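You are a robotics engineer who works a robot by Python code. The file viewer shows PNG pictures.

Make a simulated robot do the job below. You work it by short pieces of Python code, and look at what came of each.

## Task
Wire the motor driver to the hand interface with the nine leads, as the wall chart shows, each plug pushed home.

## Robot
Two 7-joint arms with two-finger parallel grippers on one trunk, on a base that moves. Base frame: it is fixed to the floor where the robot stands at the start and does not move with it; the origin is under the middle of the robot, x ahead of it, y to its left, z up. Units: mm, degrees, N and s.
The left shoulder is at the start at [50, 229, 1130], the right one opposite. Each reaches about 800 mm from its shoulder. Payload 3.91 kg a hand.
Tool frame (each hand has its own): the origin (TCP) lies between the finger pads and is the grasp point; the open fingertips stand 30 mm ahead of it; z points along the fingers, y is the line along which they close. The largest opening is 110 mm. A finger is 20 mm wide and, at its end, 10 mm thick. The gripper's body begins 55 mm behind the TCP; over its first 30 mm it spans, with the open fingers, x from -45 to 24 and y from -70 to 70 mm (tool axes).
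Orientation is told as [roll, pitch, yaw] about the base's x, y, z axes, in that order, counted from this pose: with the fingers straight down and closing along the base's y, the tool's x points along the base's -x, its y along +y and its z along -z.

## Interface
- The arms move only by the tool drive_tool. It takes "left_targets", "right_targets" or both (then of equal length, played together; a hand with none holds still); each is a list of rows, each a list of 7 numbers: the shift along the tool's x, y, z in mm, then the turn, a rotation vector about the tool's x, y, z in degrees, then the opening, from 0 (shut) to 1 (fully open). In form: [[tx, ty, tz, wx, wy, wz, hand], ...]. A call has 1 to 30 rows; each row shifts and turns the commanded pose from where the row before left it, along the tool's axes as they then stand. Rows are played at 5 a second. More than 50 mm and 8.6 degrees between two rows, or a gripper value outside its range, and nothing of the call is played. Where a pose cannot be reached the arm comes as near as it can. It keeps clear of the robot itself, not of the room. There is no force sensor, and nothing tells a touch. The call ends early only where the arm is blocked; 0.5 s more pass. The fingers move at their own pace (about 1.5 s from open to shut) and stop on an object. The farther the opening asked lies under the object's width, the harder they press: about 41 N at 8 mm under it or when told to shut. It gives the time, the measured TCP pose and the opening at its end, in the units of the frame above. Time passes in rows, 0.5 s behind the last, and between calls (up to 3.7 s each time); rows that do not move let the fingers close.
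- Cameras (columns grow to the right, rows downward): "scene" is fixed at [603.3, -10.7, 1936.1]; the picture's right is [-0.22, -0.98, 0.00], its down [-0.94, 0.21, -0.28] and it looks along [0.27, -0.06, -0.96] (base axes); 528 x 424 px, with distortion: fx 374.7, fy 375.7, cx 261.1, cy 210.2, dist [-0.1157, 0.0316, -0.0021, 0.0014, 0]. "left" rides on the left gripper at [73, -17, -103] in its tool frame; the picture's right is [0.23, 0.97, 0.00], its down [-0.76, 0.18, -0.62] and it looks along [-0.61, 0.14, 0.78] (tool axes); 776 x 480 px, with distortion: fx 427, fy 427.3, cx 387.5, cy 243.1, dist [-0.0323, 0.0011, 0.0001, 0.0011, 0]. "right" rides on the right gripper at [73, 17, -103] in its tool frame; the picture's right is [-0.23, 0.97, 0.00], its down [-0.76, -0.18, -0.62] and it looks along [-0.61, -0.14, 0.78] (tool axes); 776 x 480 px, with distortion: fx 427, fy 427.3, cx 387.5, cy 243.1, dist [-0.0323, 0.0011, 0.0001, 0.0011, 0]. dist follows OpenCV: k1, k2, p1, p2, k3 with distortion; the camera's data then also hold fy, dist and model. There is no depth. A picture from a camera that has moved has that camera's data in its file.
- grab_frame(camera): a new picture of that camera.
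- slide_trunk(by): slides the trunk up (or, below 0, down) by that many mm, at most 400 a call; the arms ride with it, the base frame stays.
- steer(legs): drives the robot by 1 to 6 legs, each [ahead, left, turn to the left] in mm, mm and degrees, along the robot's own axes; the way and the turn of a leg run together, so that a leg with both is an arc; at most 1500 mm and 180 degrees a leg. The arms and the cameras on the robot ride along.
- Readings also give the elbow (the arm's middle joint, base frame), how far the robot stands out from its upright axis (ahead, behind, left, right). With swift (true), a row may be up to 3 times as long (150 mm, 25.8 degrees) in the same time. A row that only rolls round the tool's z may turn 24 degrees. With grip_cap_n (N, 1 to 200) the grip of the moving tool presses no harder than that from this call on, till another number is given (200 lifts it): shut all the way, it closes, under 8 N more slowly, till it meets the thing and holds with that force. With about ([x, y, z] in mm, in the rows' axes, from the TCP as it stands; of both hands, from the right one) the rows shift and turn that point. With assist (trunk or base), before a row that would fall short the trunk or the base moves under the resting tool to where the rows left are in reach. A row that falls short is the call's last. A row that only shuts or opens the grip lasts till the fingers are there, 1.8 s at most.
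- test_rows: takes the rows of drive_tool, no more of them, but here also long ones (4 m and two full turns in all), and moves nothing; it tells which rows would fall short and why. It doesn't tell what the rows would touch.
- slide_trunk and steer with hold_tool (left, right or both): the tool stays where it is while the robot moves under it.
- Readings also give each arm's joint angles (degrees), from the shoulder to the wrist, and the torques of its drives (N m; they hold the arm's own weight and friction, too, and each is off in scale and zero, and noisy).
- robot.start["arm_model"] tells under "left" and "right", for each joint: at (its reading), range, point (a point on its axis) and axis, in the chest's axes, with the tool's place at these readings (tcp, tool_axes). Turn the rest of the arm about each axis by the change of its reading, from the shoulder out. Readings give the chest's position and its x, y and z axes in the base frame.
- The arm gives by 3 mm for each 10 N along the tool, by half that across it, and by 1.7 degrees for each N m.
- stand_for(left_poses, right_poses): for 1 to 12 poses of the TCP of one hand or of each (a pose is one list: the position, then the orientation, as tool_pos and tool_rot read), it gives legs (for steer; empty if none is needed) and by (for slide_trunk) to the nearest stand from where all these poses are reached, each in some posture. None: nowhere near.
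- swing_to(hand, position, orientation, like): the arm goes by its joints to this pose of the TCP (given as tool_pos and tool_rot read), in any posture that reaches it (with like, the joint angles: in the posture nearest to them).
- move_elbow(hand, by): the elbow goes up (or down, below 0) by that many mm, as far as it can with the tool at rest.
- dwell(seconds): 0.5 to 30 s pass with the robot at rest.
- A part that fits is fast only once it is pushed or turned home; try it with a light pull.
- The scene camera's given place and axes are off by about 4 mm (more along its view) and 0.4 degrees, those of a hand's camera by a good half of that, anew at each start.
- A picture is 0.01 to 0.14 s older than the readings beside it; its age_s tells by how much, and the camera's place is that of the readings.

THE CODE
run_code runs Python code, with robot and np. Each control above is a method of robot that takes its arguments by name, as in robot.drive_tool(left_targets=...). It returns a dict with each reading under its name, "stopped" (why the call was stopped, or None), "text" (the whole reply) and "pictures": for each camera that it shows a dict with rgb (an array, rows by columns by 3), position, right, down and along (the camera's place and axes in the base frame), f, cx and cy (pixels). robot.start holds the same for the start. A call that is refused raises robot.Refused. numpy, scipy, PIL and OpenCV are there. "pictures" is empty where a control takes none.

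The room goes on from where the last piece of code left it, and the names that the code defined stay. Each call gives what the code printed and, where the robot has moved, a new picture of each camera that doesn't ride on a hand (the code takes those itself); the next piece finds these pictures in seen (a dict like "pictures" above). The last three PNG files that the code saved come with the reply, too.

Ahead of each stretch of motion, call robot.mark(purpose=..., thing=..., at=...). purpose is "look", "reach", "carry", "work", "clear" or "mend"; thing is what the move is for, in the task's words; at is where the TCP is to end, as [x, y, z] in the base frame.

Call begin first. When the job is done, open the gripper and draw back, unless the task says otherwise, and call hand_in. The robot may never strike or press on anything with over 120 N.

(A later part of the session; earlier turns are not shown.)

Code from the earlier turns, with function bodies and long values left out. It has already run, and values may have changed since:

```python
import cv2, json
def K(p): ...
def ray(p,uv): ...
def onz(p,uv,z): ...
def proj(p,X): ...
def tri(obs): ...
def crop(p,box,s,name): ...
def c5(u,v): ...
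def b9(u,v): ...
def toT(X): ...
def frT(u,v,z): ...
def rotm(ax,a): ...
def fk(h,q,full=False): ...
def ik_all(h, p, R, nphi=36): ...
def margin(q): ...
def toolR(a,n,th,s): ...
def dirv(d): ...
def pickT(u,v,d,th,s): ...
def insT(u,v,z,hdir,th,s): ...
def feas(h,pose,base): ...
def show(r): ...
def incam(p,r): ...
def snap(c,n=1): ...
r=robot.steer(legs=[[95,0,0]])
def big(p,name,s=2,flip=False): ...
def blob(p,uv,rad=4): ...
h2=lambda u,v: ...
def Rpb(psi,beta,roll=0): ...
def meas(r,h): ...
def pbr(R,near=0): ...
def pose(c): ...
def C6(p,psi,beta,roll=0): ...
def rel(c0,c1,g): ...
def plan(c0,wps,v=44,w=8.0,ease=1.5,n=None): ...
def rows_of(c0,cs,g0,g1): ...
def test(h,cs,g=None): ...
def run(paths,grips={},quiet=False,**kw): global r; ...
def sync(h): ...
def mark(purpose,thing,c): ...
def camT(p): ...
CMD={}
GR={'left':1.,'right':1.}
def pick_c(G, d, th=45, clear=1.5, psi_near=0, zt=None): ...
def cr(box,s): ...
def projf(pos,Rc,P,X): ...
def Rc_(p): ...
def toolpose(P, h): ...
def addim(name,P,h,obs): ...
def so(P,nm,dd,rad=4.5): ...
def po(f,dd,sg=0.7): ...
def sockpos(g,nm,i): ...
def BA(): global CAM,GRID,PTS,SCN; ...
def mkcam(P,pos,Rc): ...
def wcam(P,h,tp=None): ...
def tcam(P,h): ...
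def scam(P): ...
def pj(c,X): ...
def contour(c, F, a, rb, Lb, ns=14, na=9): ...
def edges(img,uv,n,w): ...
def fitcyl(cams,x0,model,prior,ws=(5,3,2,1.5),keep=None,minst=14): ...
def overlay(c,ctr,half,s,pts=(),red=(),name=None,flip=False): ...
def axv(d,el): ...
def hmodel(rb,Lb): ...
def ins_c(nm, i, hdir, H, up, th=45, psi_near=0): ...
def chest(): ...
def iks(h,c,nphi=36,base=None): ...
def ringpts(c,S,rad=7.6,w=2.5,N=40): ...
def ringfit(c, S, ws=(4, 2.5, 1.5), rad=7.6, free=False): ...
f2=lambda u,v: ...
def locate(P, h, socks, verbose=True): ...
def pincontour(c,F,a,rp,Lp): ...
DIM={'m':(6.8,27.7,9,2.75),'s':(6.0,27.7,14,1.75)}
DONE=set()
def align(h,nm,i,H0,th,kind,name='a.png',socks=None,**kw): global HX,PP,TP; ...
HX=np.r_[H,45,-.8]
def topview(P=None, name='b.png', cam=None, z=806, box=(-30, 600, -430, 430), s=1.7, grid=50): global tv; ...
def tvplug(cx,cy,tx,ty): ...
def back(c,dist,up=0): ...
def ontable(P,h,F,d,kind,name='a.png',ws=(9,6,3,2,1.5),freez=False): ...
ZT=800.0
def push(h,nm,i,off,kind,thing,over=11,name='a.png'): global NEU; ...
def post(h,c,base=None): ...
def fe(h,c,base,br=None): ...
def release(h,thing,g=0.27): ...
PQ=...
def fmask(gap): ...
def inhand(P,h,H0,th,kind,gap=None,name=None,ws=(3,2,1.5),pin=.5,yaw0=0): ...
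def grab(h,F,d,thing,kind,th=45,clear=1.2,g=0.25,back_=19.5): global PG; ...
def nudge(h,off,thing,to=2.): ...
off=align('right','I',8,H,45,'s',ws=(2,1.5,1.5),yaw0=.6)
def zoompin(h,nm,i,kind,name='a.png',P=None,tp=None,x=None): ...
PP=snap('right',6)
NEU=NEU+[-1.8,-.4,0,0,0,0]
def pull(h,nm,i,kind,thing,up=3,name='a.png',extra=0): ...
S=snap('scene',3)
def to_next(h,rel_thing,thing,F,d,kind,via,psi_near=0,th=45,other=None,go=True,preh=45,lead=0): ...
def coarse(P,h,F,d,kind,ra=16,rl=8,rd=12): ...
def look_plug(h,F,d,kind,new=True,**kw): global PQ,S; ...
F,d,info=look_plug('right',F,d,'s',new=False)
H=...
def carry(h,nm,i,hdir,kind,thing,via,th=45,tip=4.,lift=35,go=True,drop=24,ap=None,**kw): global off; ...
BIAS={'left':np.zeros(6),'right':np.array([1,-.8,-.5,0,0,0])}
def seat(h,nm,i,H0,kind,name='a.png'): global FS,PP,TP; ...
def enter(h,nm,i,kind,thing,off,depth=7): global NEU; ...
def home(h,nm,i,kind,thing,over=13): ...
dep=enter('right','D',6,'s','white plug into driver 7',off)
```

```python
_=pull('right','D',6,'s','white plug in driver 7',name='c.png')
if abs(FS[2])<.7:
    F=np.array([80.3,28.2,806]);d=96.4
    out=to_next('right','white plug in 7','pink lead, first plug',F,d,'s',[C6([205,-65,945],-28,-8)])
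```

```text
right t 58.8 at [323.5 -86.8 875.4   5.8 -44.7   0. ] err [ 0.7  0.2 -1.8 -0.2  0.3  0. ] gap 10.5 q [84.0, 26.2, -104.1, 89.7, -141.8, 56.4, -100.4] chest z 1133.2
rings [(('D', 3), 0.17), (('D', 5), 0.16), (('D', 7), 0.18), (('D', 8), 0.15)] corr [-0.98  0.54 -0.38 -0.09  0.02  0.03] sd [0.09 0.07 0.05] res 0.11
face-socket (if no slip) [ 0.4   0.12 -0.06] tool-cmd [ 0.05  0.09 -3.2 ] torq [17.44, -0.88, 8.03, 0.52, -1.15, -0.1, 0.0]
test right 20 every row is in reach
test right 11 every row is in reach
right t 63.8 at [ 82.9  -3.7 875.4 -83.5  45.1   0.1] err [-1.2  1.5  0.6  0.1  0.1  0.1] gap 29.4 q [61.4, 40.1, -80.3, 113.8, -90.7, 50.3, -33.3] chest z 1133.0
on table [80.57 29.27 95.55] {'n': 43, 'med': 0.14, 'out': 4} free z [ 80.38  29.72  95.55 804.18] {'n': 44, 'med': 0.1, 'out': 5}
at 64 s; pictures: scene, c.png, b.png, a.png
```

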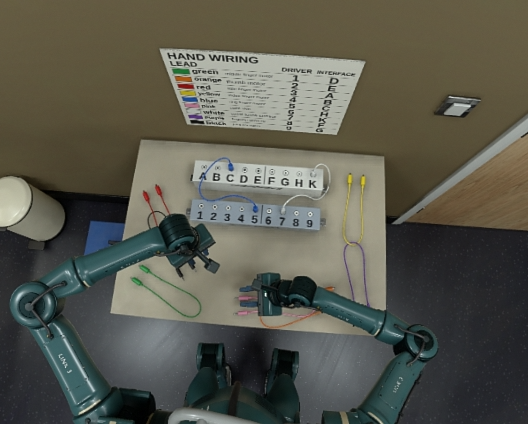

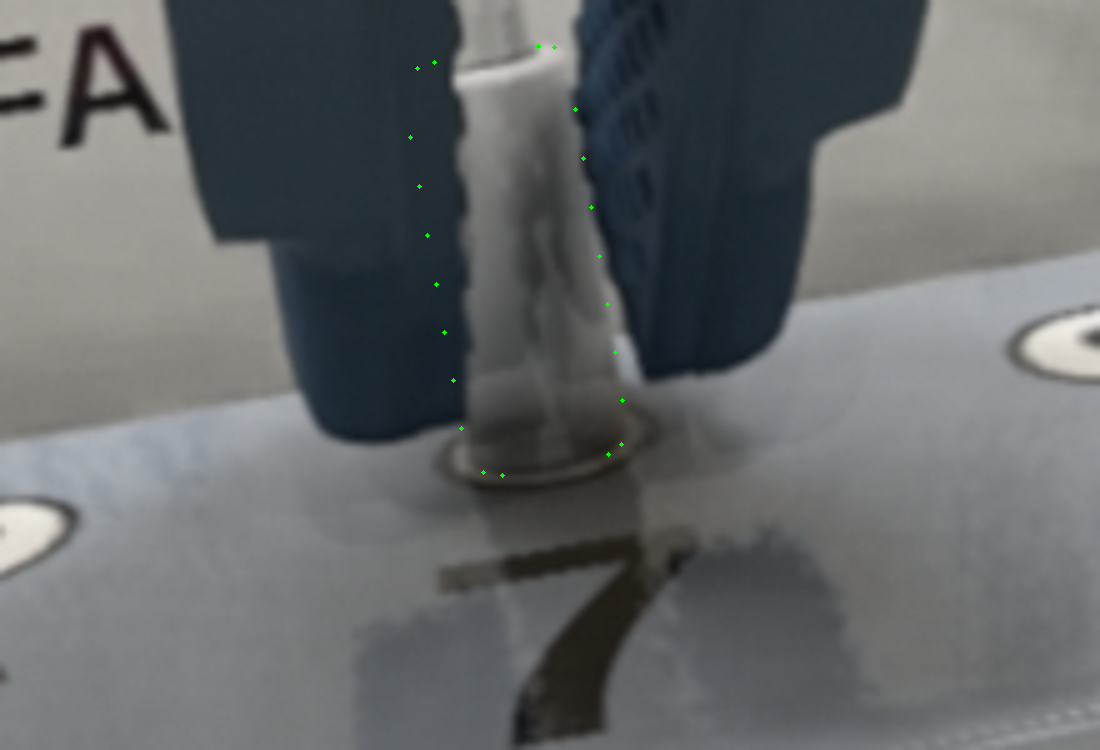

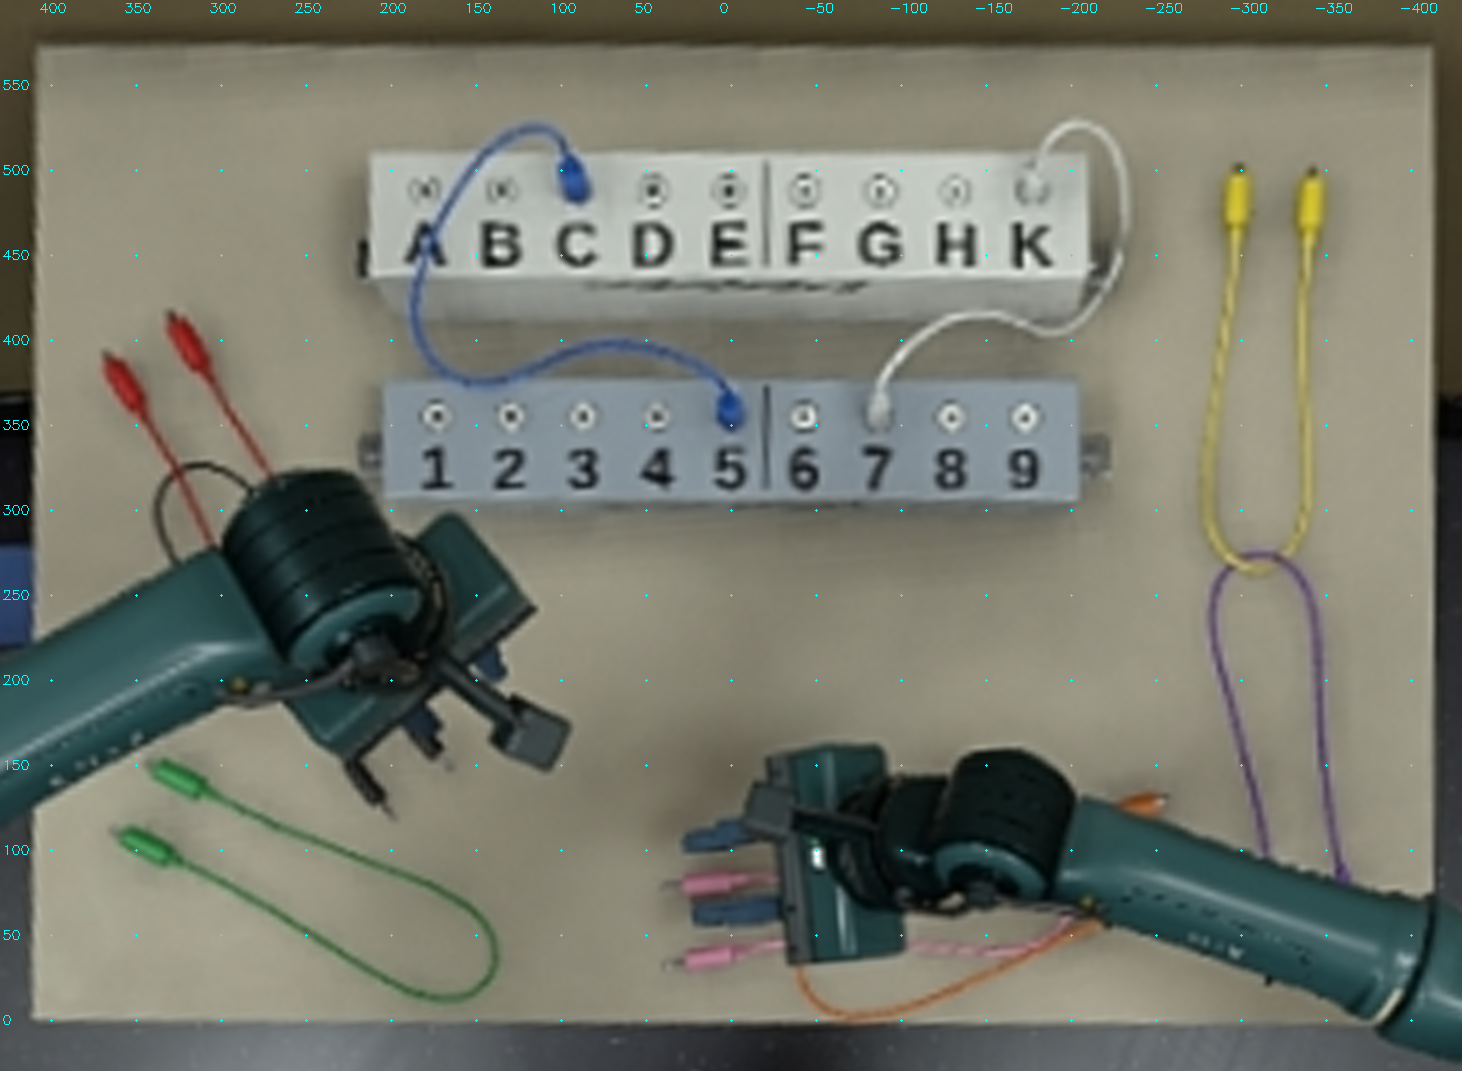

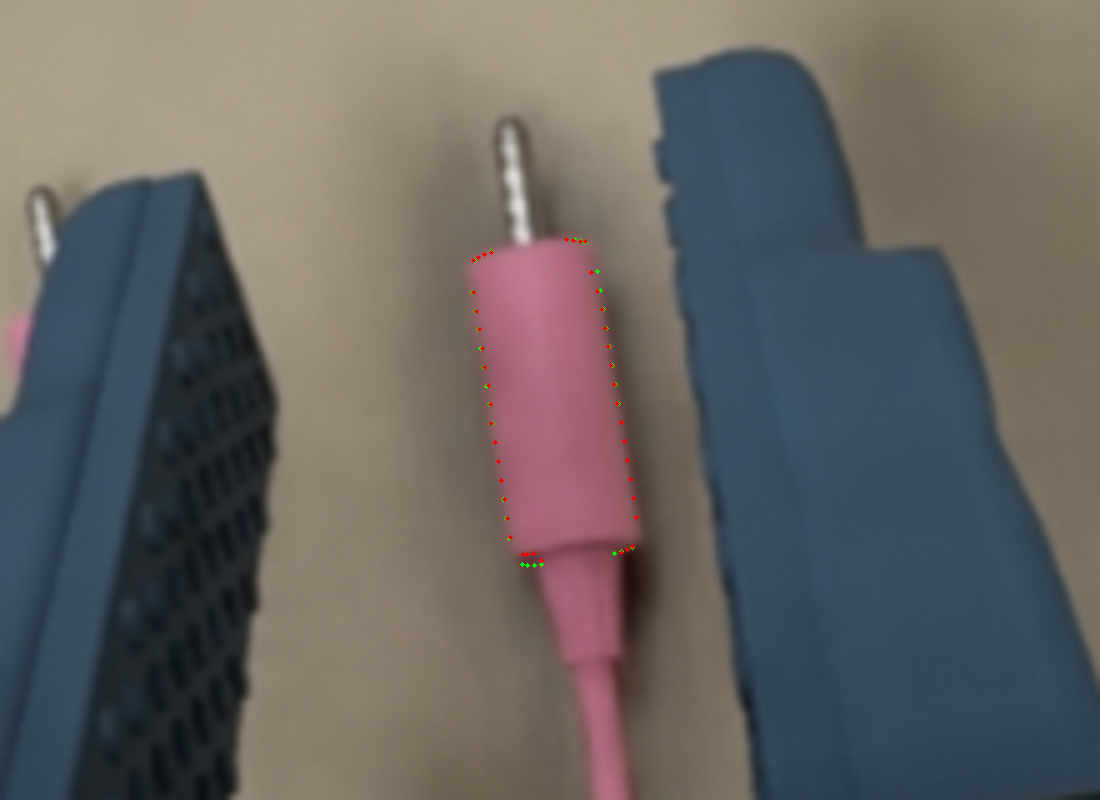

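```python
F,d,info=out
H=grab('right',F,d,'pink lead, first plug','s',clear=1.0,g=.23)
BIAS['right']=np.array([.4,0,0,0,0,0])
if 9<r['right_finger_gap']<12: carry('right','D',5,181,'s','pink lead to driver 6',[C6([200,-35,900],-40,0),C6([285,-43,917],-8,-36)],lift=28)
```

```text
right t 65.6 at [ 83.4  -4.9 829.6 -84.4  45.    0.1] err [-0.4 -0.7  0.3  0.   0.   0.1] gap 10.1 q [56.6, 39.2, -82.5, 110.0, -93.8, 46.4, -36.8] chest z 1132.9
H0 [ 7.19  0.   40.73] a,n 33.88614772087876 -23.71303460672539
in hand [ 6.63 -0.09 40.16 45.   -0.37] shift [-0.8  -0.09 -0.37] free depth [-0.99 -0.04 -0.4   0.45] n 18 med 0.16
test right 20 every row is in reach
right t 70.0 at [321.1 -43.  890.9   0.8 -45.1  -0.1] err [-0.9  0.2 -0.4 -0.2 -0.1 -0.1] gap 10.1 q [88.0, 17.0, -107.2, 85.9, -138.9, 62.1, -92.1] chest z 1132.9
rings [(('D', 2), 0.19), (('D', 3), 0.15), (('D', 5), 0.18), (('D', 7), 0.15), (('D', 8), 0.16)] corr [-0.04  0.29 -0.18 -0.07  0.    0.07] sd [0.1  0.07 0.05] res 0.04
in hand [ 6.65  0.1  40.19 45.    0.29] shift [0.03 0.19 0.29] free depth [ 0.09  0.17  0.32 -0.14] n 35 med 0.16
tip-socket [0.18 0.67 3.56] face height 17.76 axis [ 0.  0. -1.] tool-cmd [-0.32  0.56 -0.46] [-0.08 -0.12 -0.13] torq [14.05, -1.51, 5.95, -0.84, -0.64, -0.14, 0.02]
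at 70 s; pictures: scene, a.png, b.png
```

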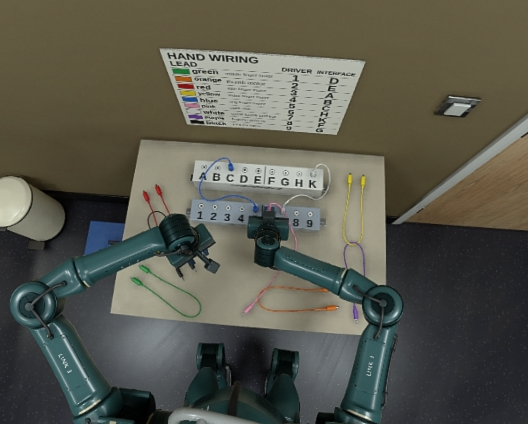

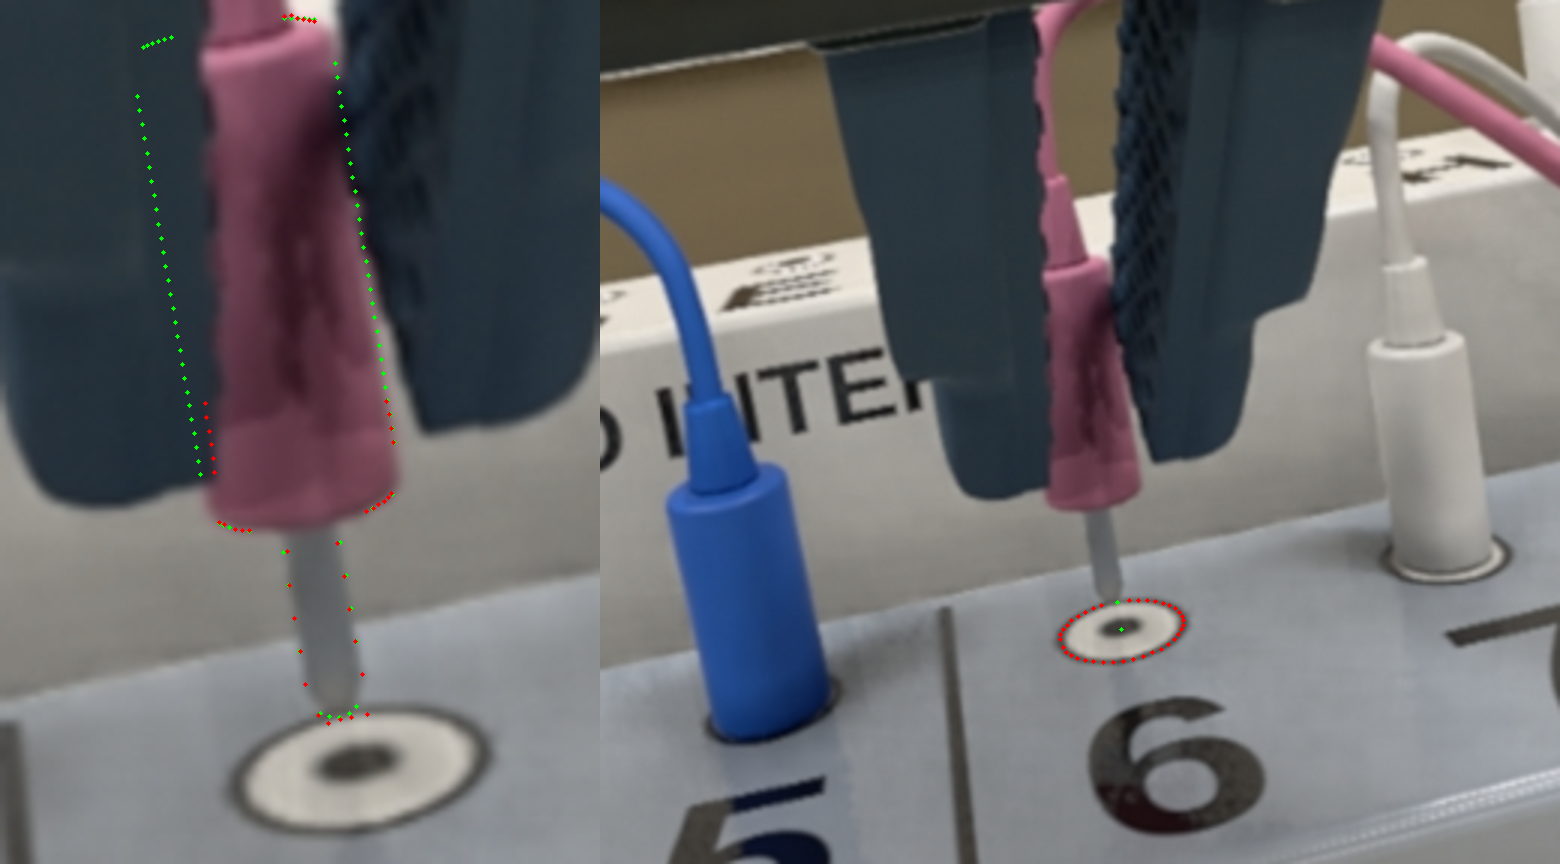

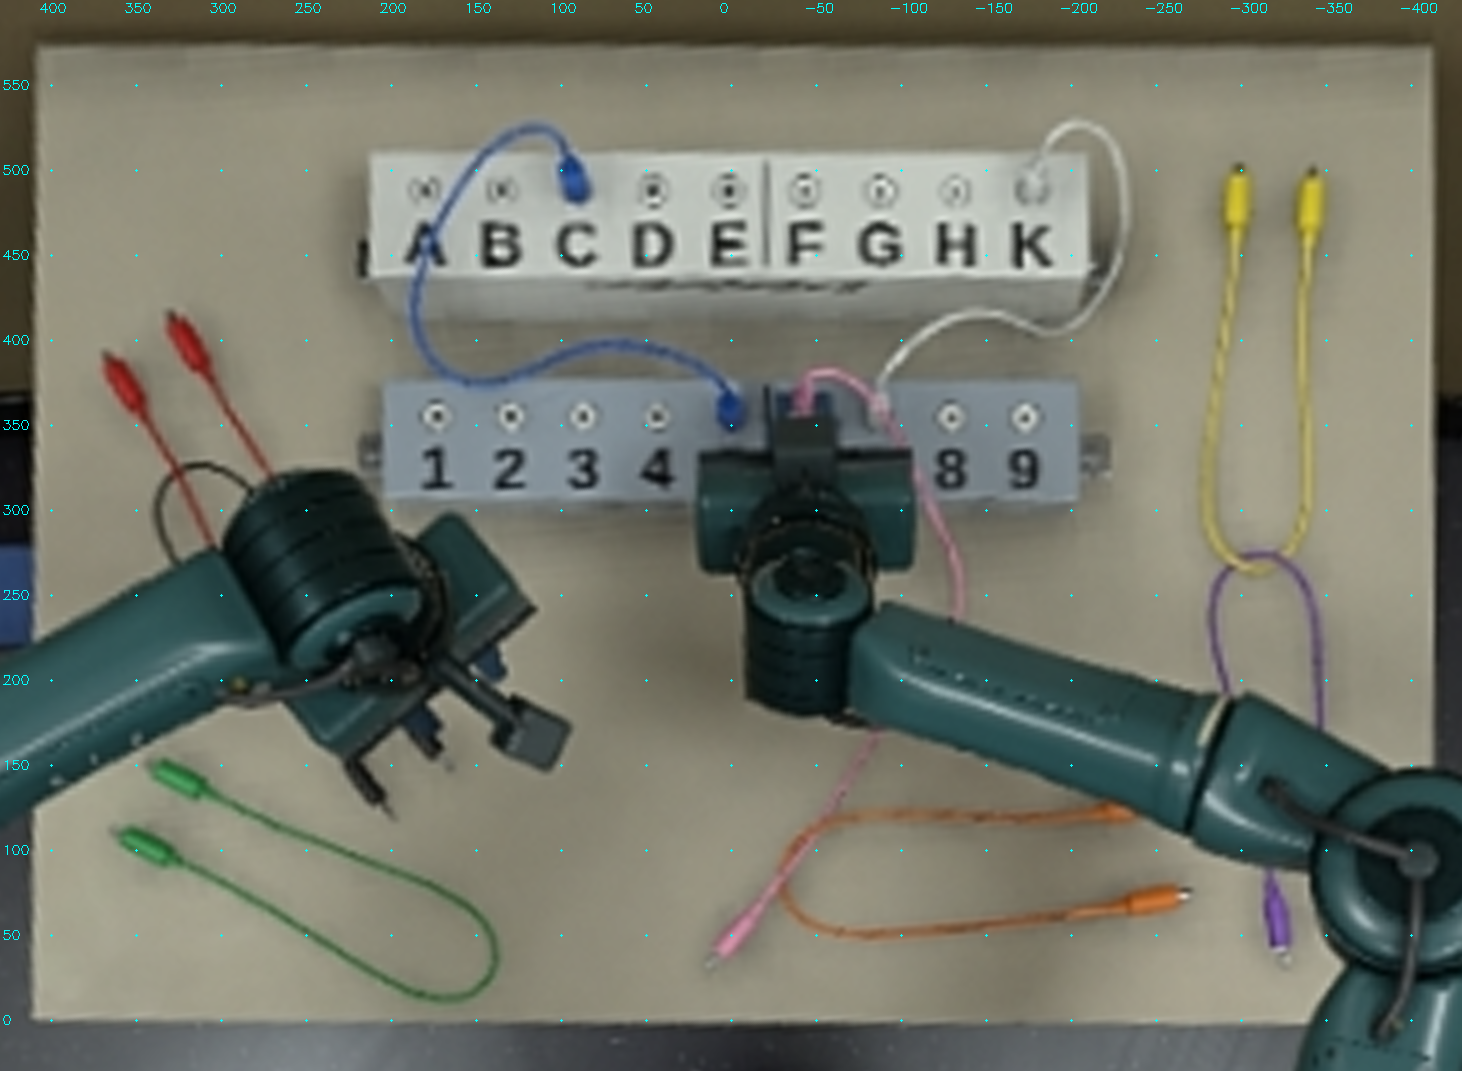

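```python
def insert(h,nm,i,kind,thing,over=13):
    dep=enter(h,nm,i,kind,thing,off);print('depth',dep)
    if dep<2.5: print('NOT IN');return False
    home(h,nm,i,kind,thing,over)
    if FS[2]>.7: print('NOT FLUSH');return False
    pull(h,nm,i,kind,thing,name='c.png');topview(snap('scene',3));return FS[2]<.8
print(insert('right','D',5,'s','pink plug in driver 6'))
```

```text
right t 71.0 at [321.5 -43.7 883.1   0.9 -45.4   0.1] err [-0.3  0.2  2.4 -0.1 -0.4  0.1] gap 10.1 q [87.1, 16.8, -107.6, 85.4, -140.1, 61.5, -91.4] chest z 1133.0
rings [(('D', 2), 0.19), (('D', 3), 0.17), (('D', 7), 0.16), (('D', 8), 0.15)] corr [ 0.14  0.24 -0.47 -0.1   0.   -0.07] sd [0.09 0.11 0.05] res 0.09
face-socket (if no slip) [ 0.35 -0.02  9.84] tool-cmd [-0.11  0.56  2.05] torq [12.61, -1.03, 4.86, -0.4, -0.33, -0.1, 0.01]
pin at surface [0.43 0.02 0.35]
depth 4.360749525978871
right t 72.4 at [322.6 -43.3 872.8   0.6 -46.6   0.3] err [ 0.7  0.5 12.3 -0.4 -1.6  0.3] gap 10.1 q [85.6, 16.5, -108.2, 84.8, -143.1, 60.8, -89.5] chest z 1134.0
rings [(('D', 2), 0.23), (('D', 3), 0.16), (('D', 7), 0.23), (('D', 8), 0.45)] corr [-0.92 -0.38 -0.75 -0.06  0.02 -0.06] sd [0.09 0.11 0.07] res 0.18
face-socket (if no slip) [ 0.46  0.09 -0.1 ] tool-cmd [-0.69  0.61 11.8 ] torq [3.67, -1.07, -0.62, 0.18, 1.67, -0.28, 0.05]
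right t 73.2 at [321.3 -44.  874.4   0.8 -45.3   0.2] err [-0.5 -0.2 -2.1 -0.2 -0.3  0.2] gap 10.1 q [86.2, 16.6, -108.0, 84.9, -140.9, 60.9, -90.9] chest z 1133.3
rings [(('D', 2), 0.22), (('D', 3), 0.16), (('D', 7), 0.23), (('D', 8), 0.16)] corr [-0.15  0.62 -0.84 -0.16  0.01 -0.04] sd [0.08 0.11 0.06] res 0.15
face-socket (if no slip) [ 0.59  0.06 -0.06] tool-cmd [ 0.24  0.59 -3.56] torq [16.49, -0.93, 7.08, -0.21, -0.67, 0.24, -0.05]
True
at 73 s; pictures: scene, a.png, c.png, b.png
```

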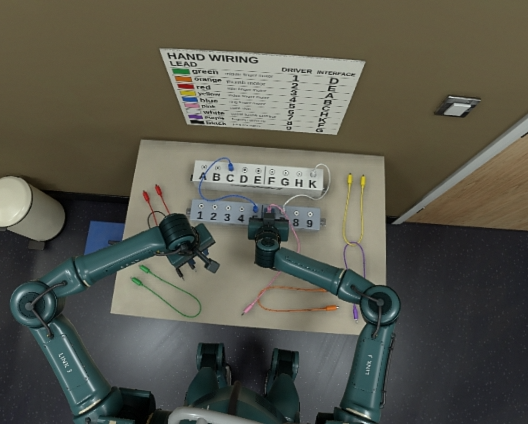

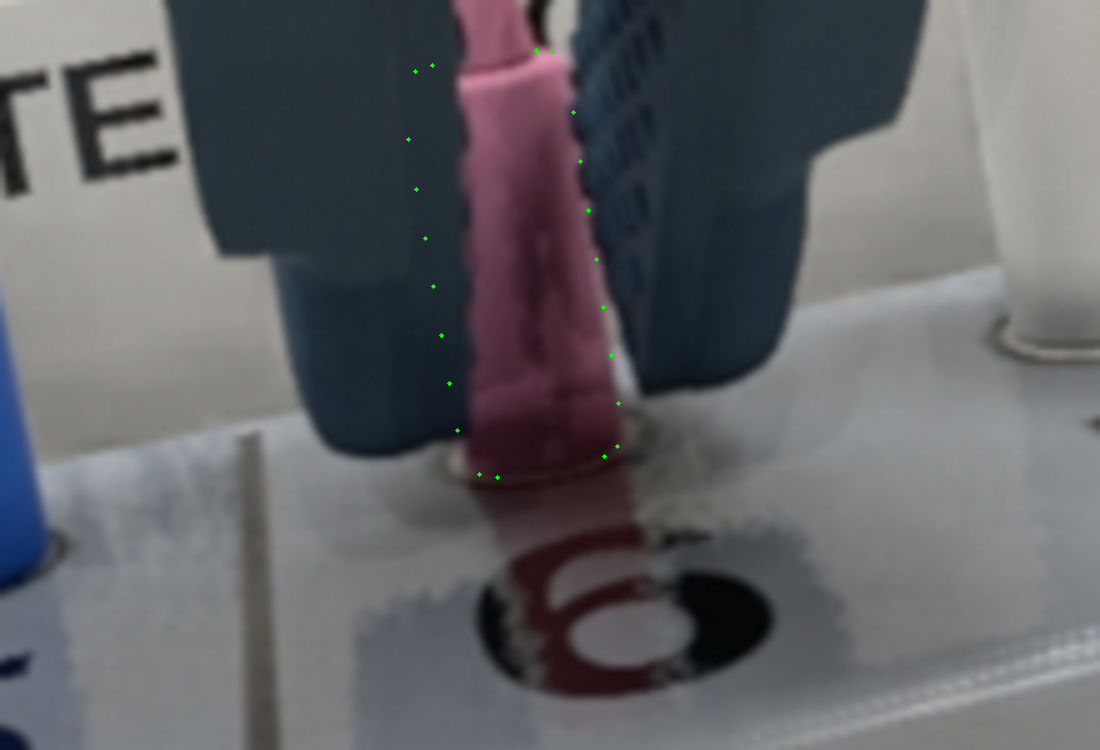

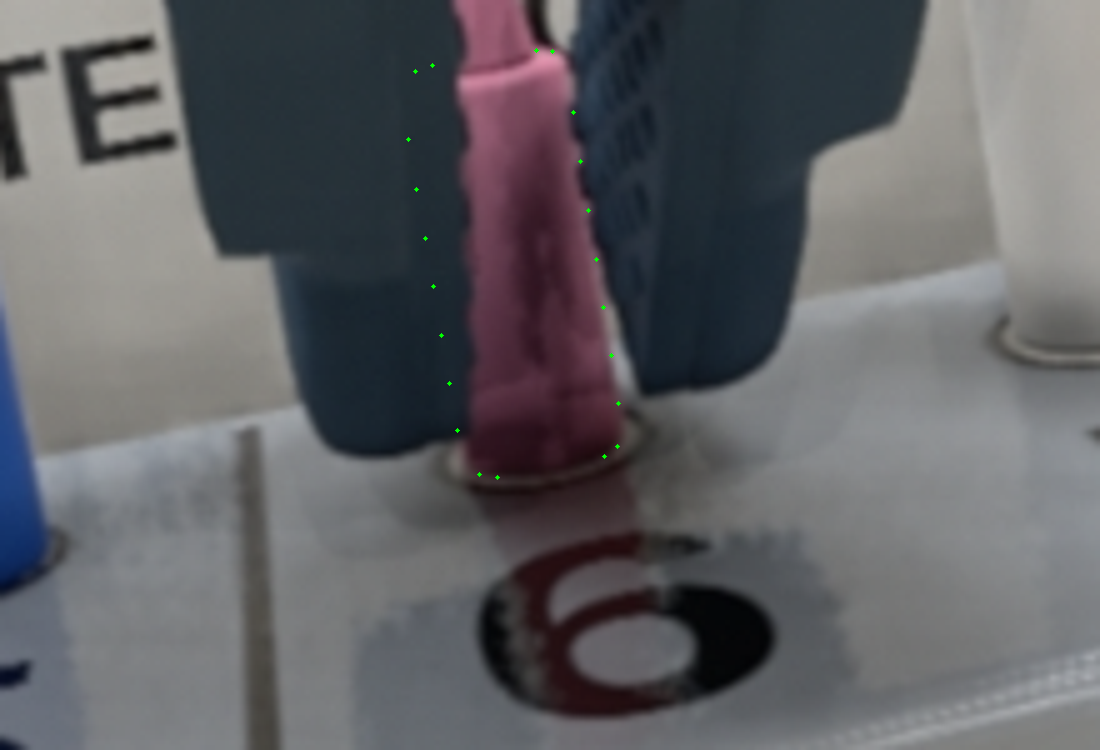

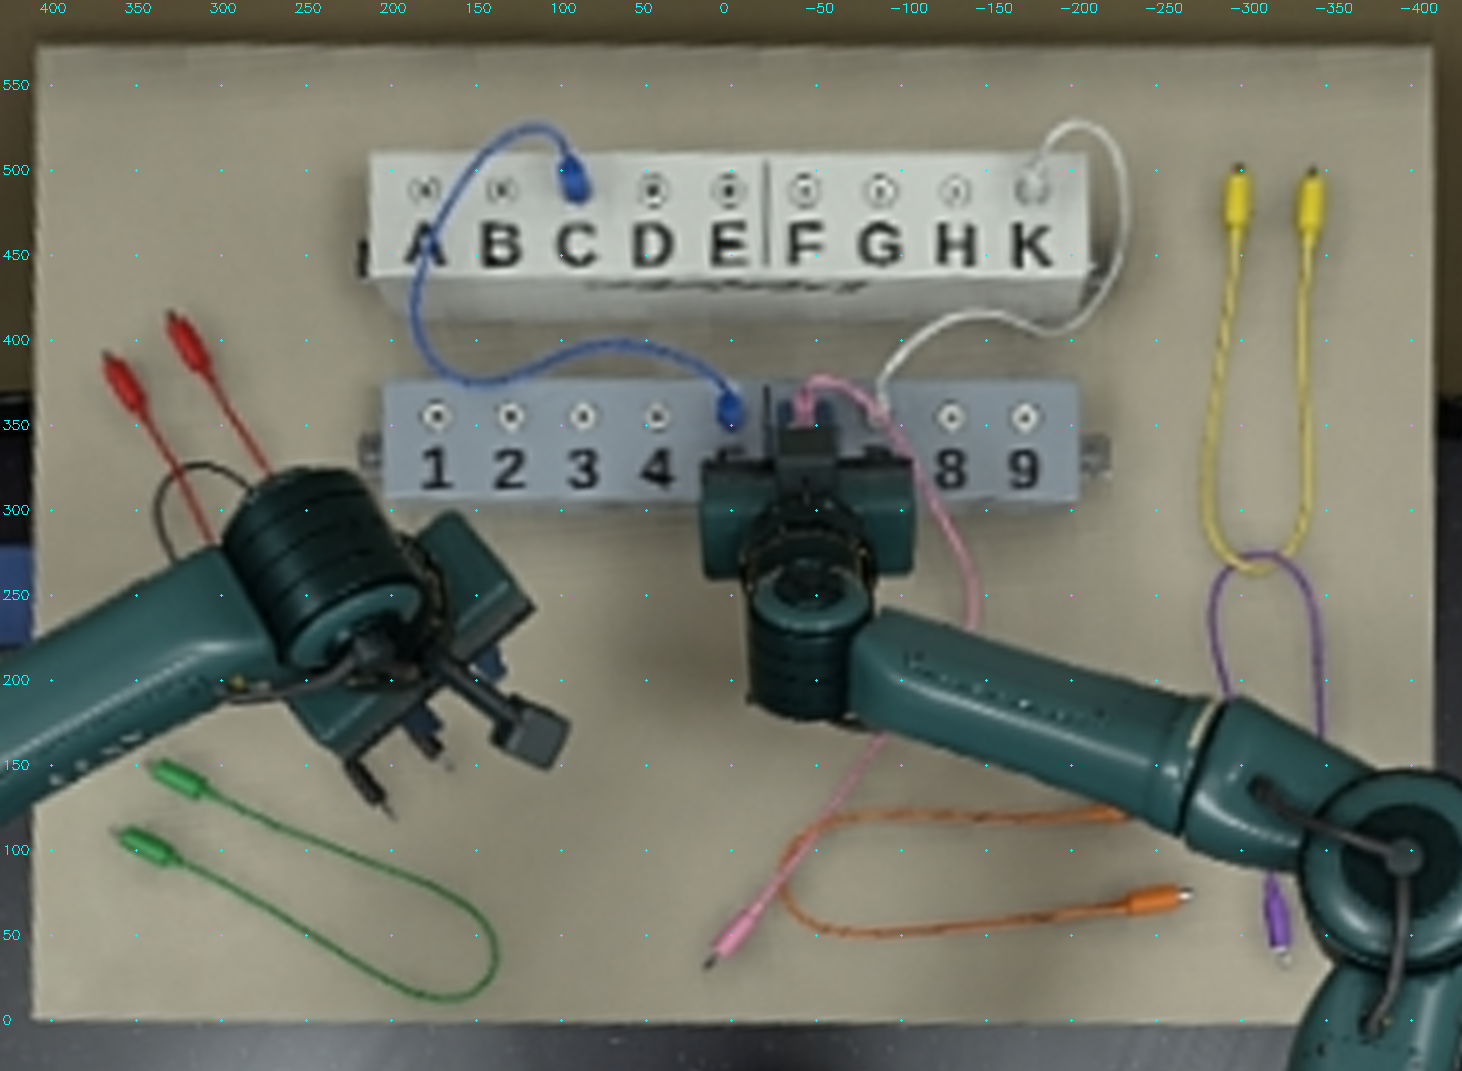

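```python
F=np.array([126.5,-250,806.8]);d=-84
pk=pick_c(F-19.5*dirv(d),d);pre=pk+[0,0,45,0,0,0];print(pre)
csR=plan(NEU,[back(NEU,45,5),C6([235,-130,985],-4,-32),C6([150,-410,1030],-15,-5)])
csL=plan(CMD['left'],[pre+[5,45,50,-8,-8,0],pre])
t1=test('right',[NEU]+list(csR));t2=test('left',csL)
print(len(csR),len(csL))
```

```text
[ 122.98 -216.54  874.78   96.     45.      0.  ]
test right 14 every row is in reach
test left 11 left hand would fall short: row 4, 5, 6, 7, 8, 9, 10, 11 (row 4: the arm would meet the other arm; short by 18.0 mm and 3.0 degrees; the last pose is in reach with the trunk moved by 50.0 mm; with assist the robot looks for a place from which the rows are in reach)
13 11
at 73 s; pictures: scene
```

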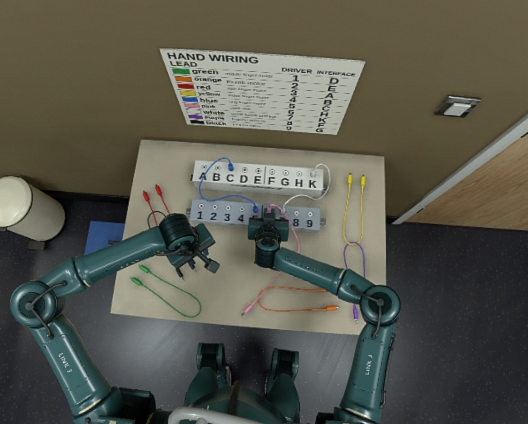

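```python
def test2(paths):
    N=max(len(c) for c in paths.values());kw={}
    for h,cs in paths.items():
        cs=list(cs)+[cs[-1]]*(N-len(cs))
        if N>30: cs=[cs[i] for i in np.unique(np.linspace(0,N-1,30).round().astype(int))]
        kw[h+'_targets']=rows_of(CMD[h],cs,0,GR[h])
    t=robot.test_rows(**kw);print('test both',N,t['text']);return 'every row' in t['text']
csL=[CMD['left']]*6+list(csL)
if test2({'left':csL,'right':csR}):
    release('right','pink plug in driver 6');mark('reach','orange lead, first plug',pk)
    run({'left':csL,'right':csR})
    if not r['stopped']: out=look_plug('left',F,d,'m');big(PQ,'c.png')
```

```text
test both 17 every row is in reach
left t 78.0 at [ 123.7 -215.9  873.8   96.1   45.1    0.1] err [ 0.7  0.7 -1.   0.1  0.1  0.1] gap 30.4 q [95.8, -6.1, -121.1, 84.3, -86.5, 14.3, 8.3] chest z 1137.0
right t 78.0 at [ 148.6 -408.8 1029.4  -15.1   -5.2   -0. ] err [-1.4  1.2 -0.6 -0.1 -0.2 -0. ] gap 30.1 q [108.9, 74.4, -97.5, 102.1, -86.1, 95.6, -137.8] chest z 1137.0
on table [ 127.15 -247.71  -82.48] {'n': 43, 'med': 0.17, 'out': 0} free z [ 127.23 -247.36  -82.47  808.06] {'n': 43, 'med': 0.08, 'out': 0}
at 78 s; pictures: scene, b.png, a.png, c.png
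```

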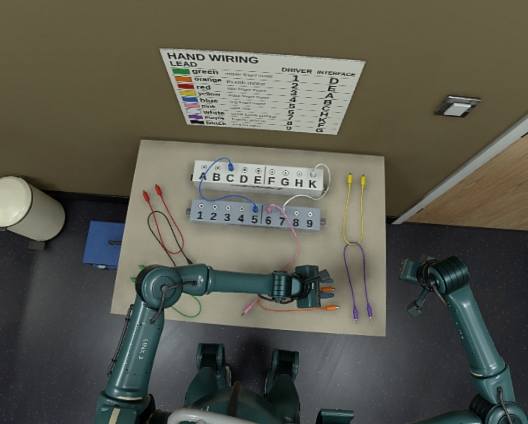

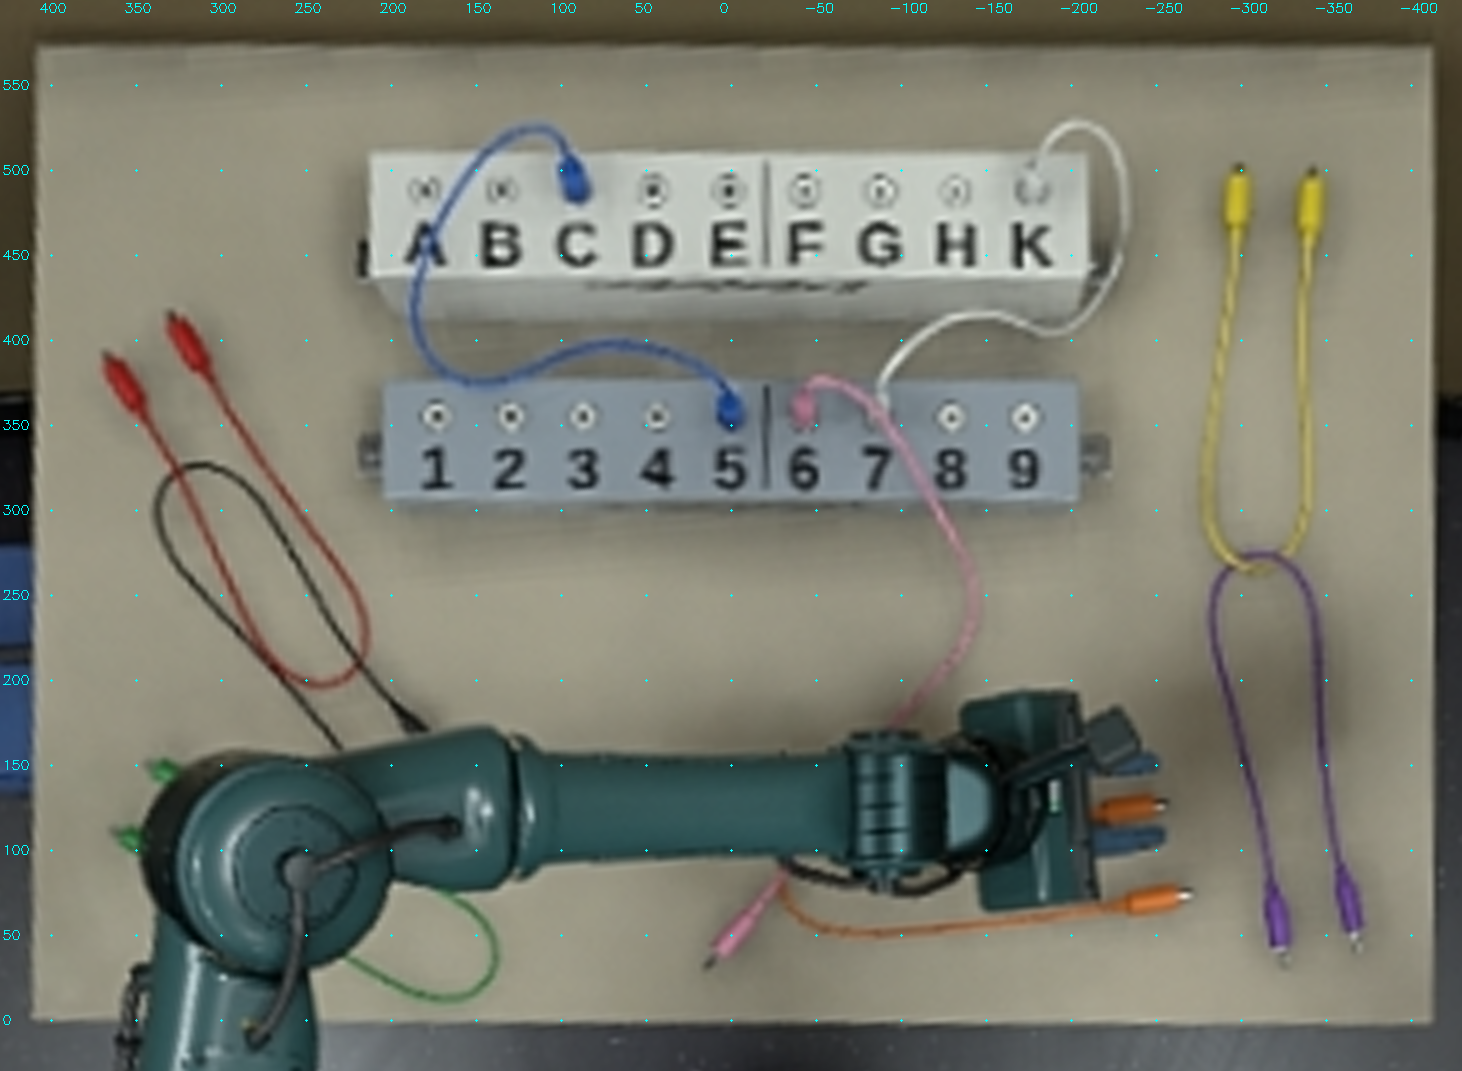

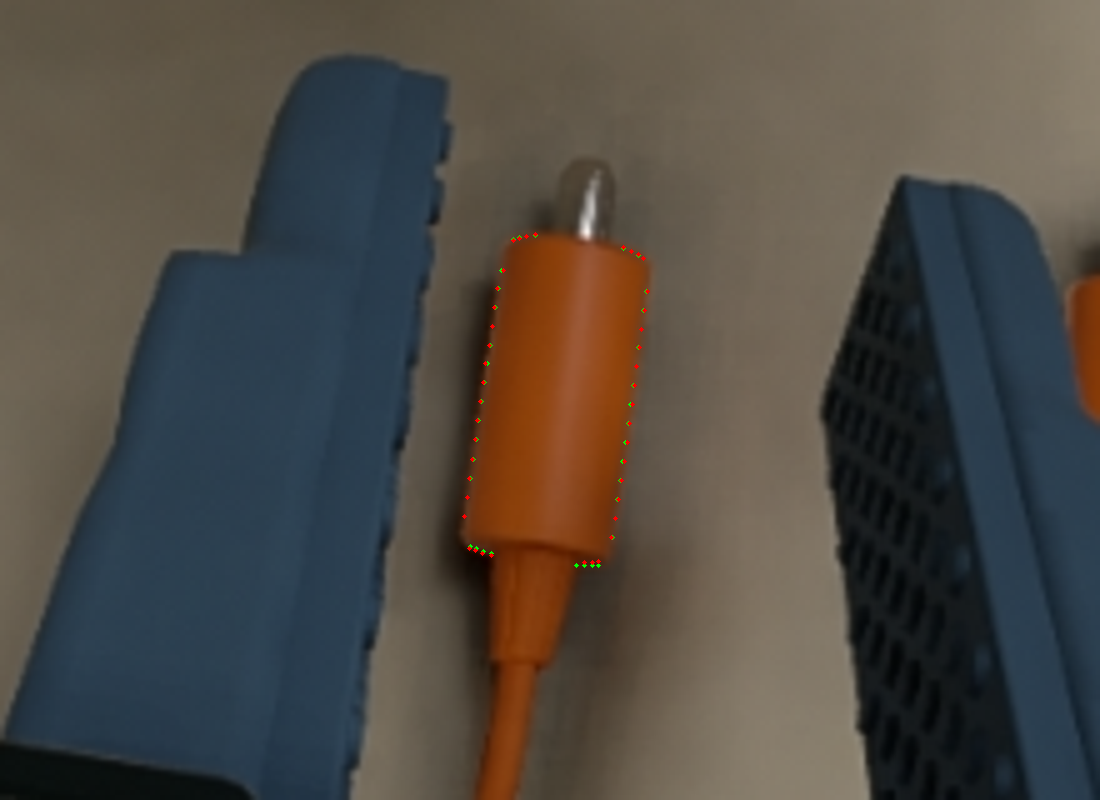

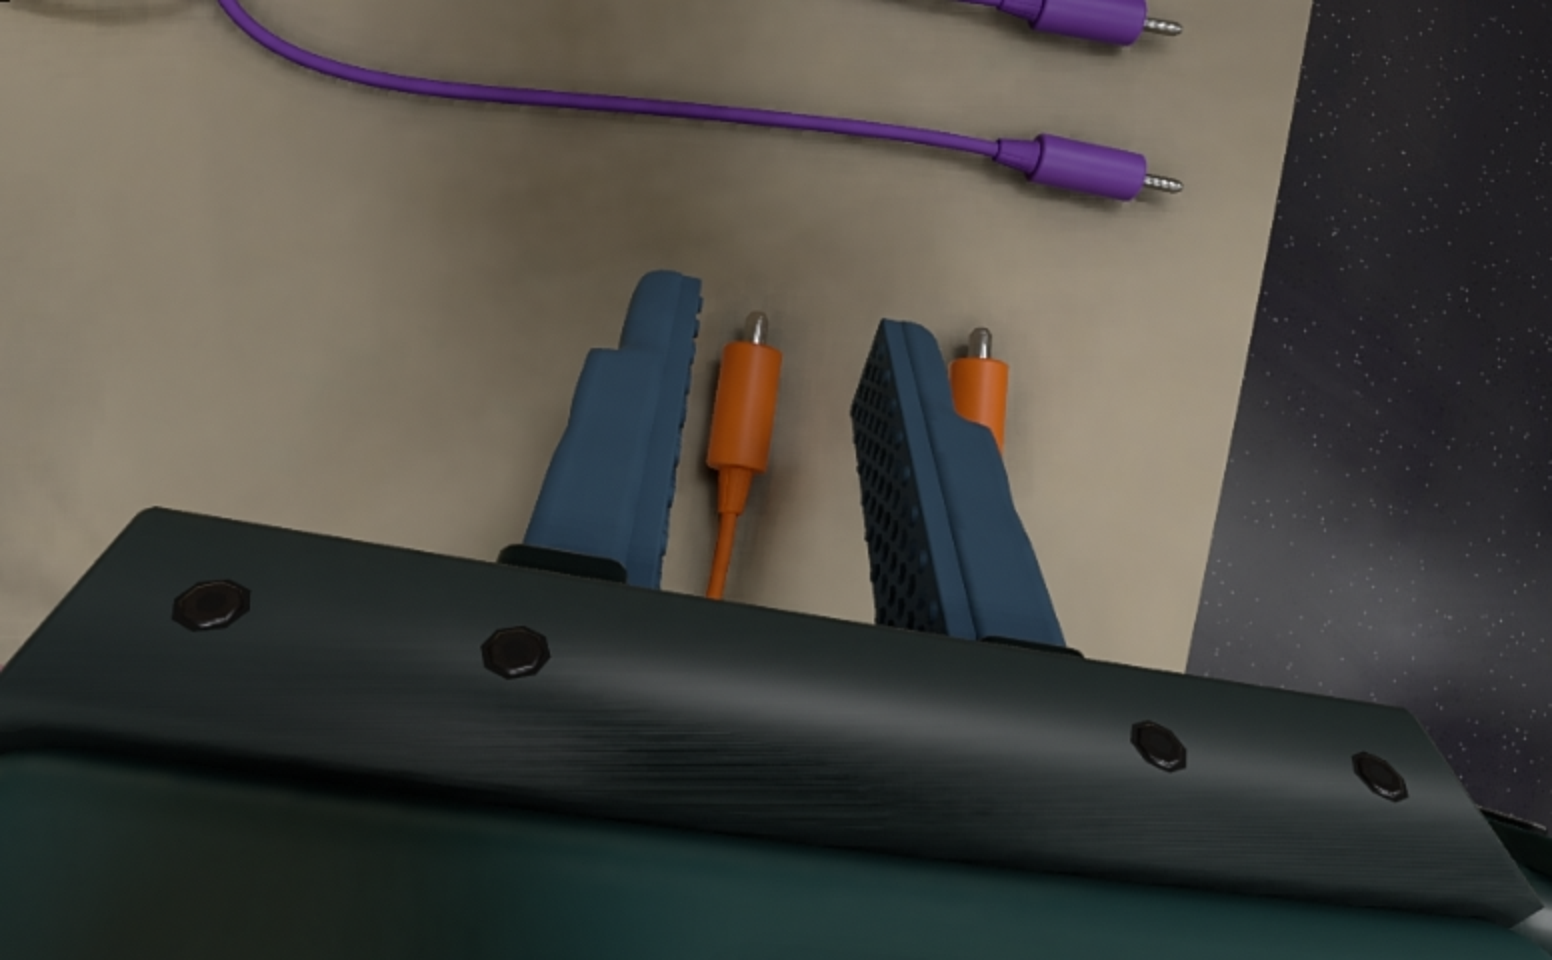

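```python
F,d,info=out
H=grab('left',F,d,'orange lead, first plug','m',clear=1.2)
BIAS['left']=np.array([0,-.7,0,0,0,0])
if 11<r['left_finger_gap']<14: carry('left','D',1,180,'m','orange lead to driver 2',[C6([100,-90,935],72,30),C6([125,50,955],38,12),C6([262,122,930],6,-28)],lift=40)
```

```text
left t 79.8 at [ 123.3 -212.5  830.4   97.3   45.    -0.1] err [ 0.5  1.9  0.9 -0.2  0.  -0.1] gap 12.4 q [88.7, -5.4, -120.1, 82.0, -99.7, 15.6, 15.6] chest z 1130.3
H0 [ 8.12  0.   40.32] a,n 34.25149028547539 -22.76597596314741
in hand [ 8.71  0.4  40.91 45.    0.46] shift [0.83 0.4  0.46] free depth [0.51 0.31 0.59 0.74] n 23 med 0.15
test left 23 every row is in reach
left t 84.7 at [323.6 124.6 886.9  -0.2 -44.8   0.1] err [ 0.5  0.7 -1.7 -0.2  0.2  0.1] gap 12.4 q [97.2, 27.7, -119.8, 93.4, -136.5, 52.9, -88.1] chest z 1130.4
rings [(('D', 0), 0.15), (('D', 1), 0.18), (('D', 2), 0.45), (('D', 3), 0.16)] corr [ 0.16 -0.74  0.32 -0.03 -0.01  0.03] sd [0.13 0.1  0.07] res 0.22
in hand [ 8.65  0.27 40.84 45.    0.47] shift [-0.09 -0.13  0.47] free depth [-0.15 -0.14  0.54  0.12] n 42 med 0.19
tip-socket [ 0.16 -0.61  2.99] face height 12.49 axis [-0.    0.01 -1.  ] tool-cmd [ 0.3   0.14 -1.04] [-0.18  0.17  0.1 ] torq [15.58, 0.26, 5.86, 2.25, -0.71, 0.19, -0.26]
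at 85 s; pictures: scene, a.png, b.png
```

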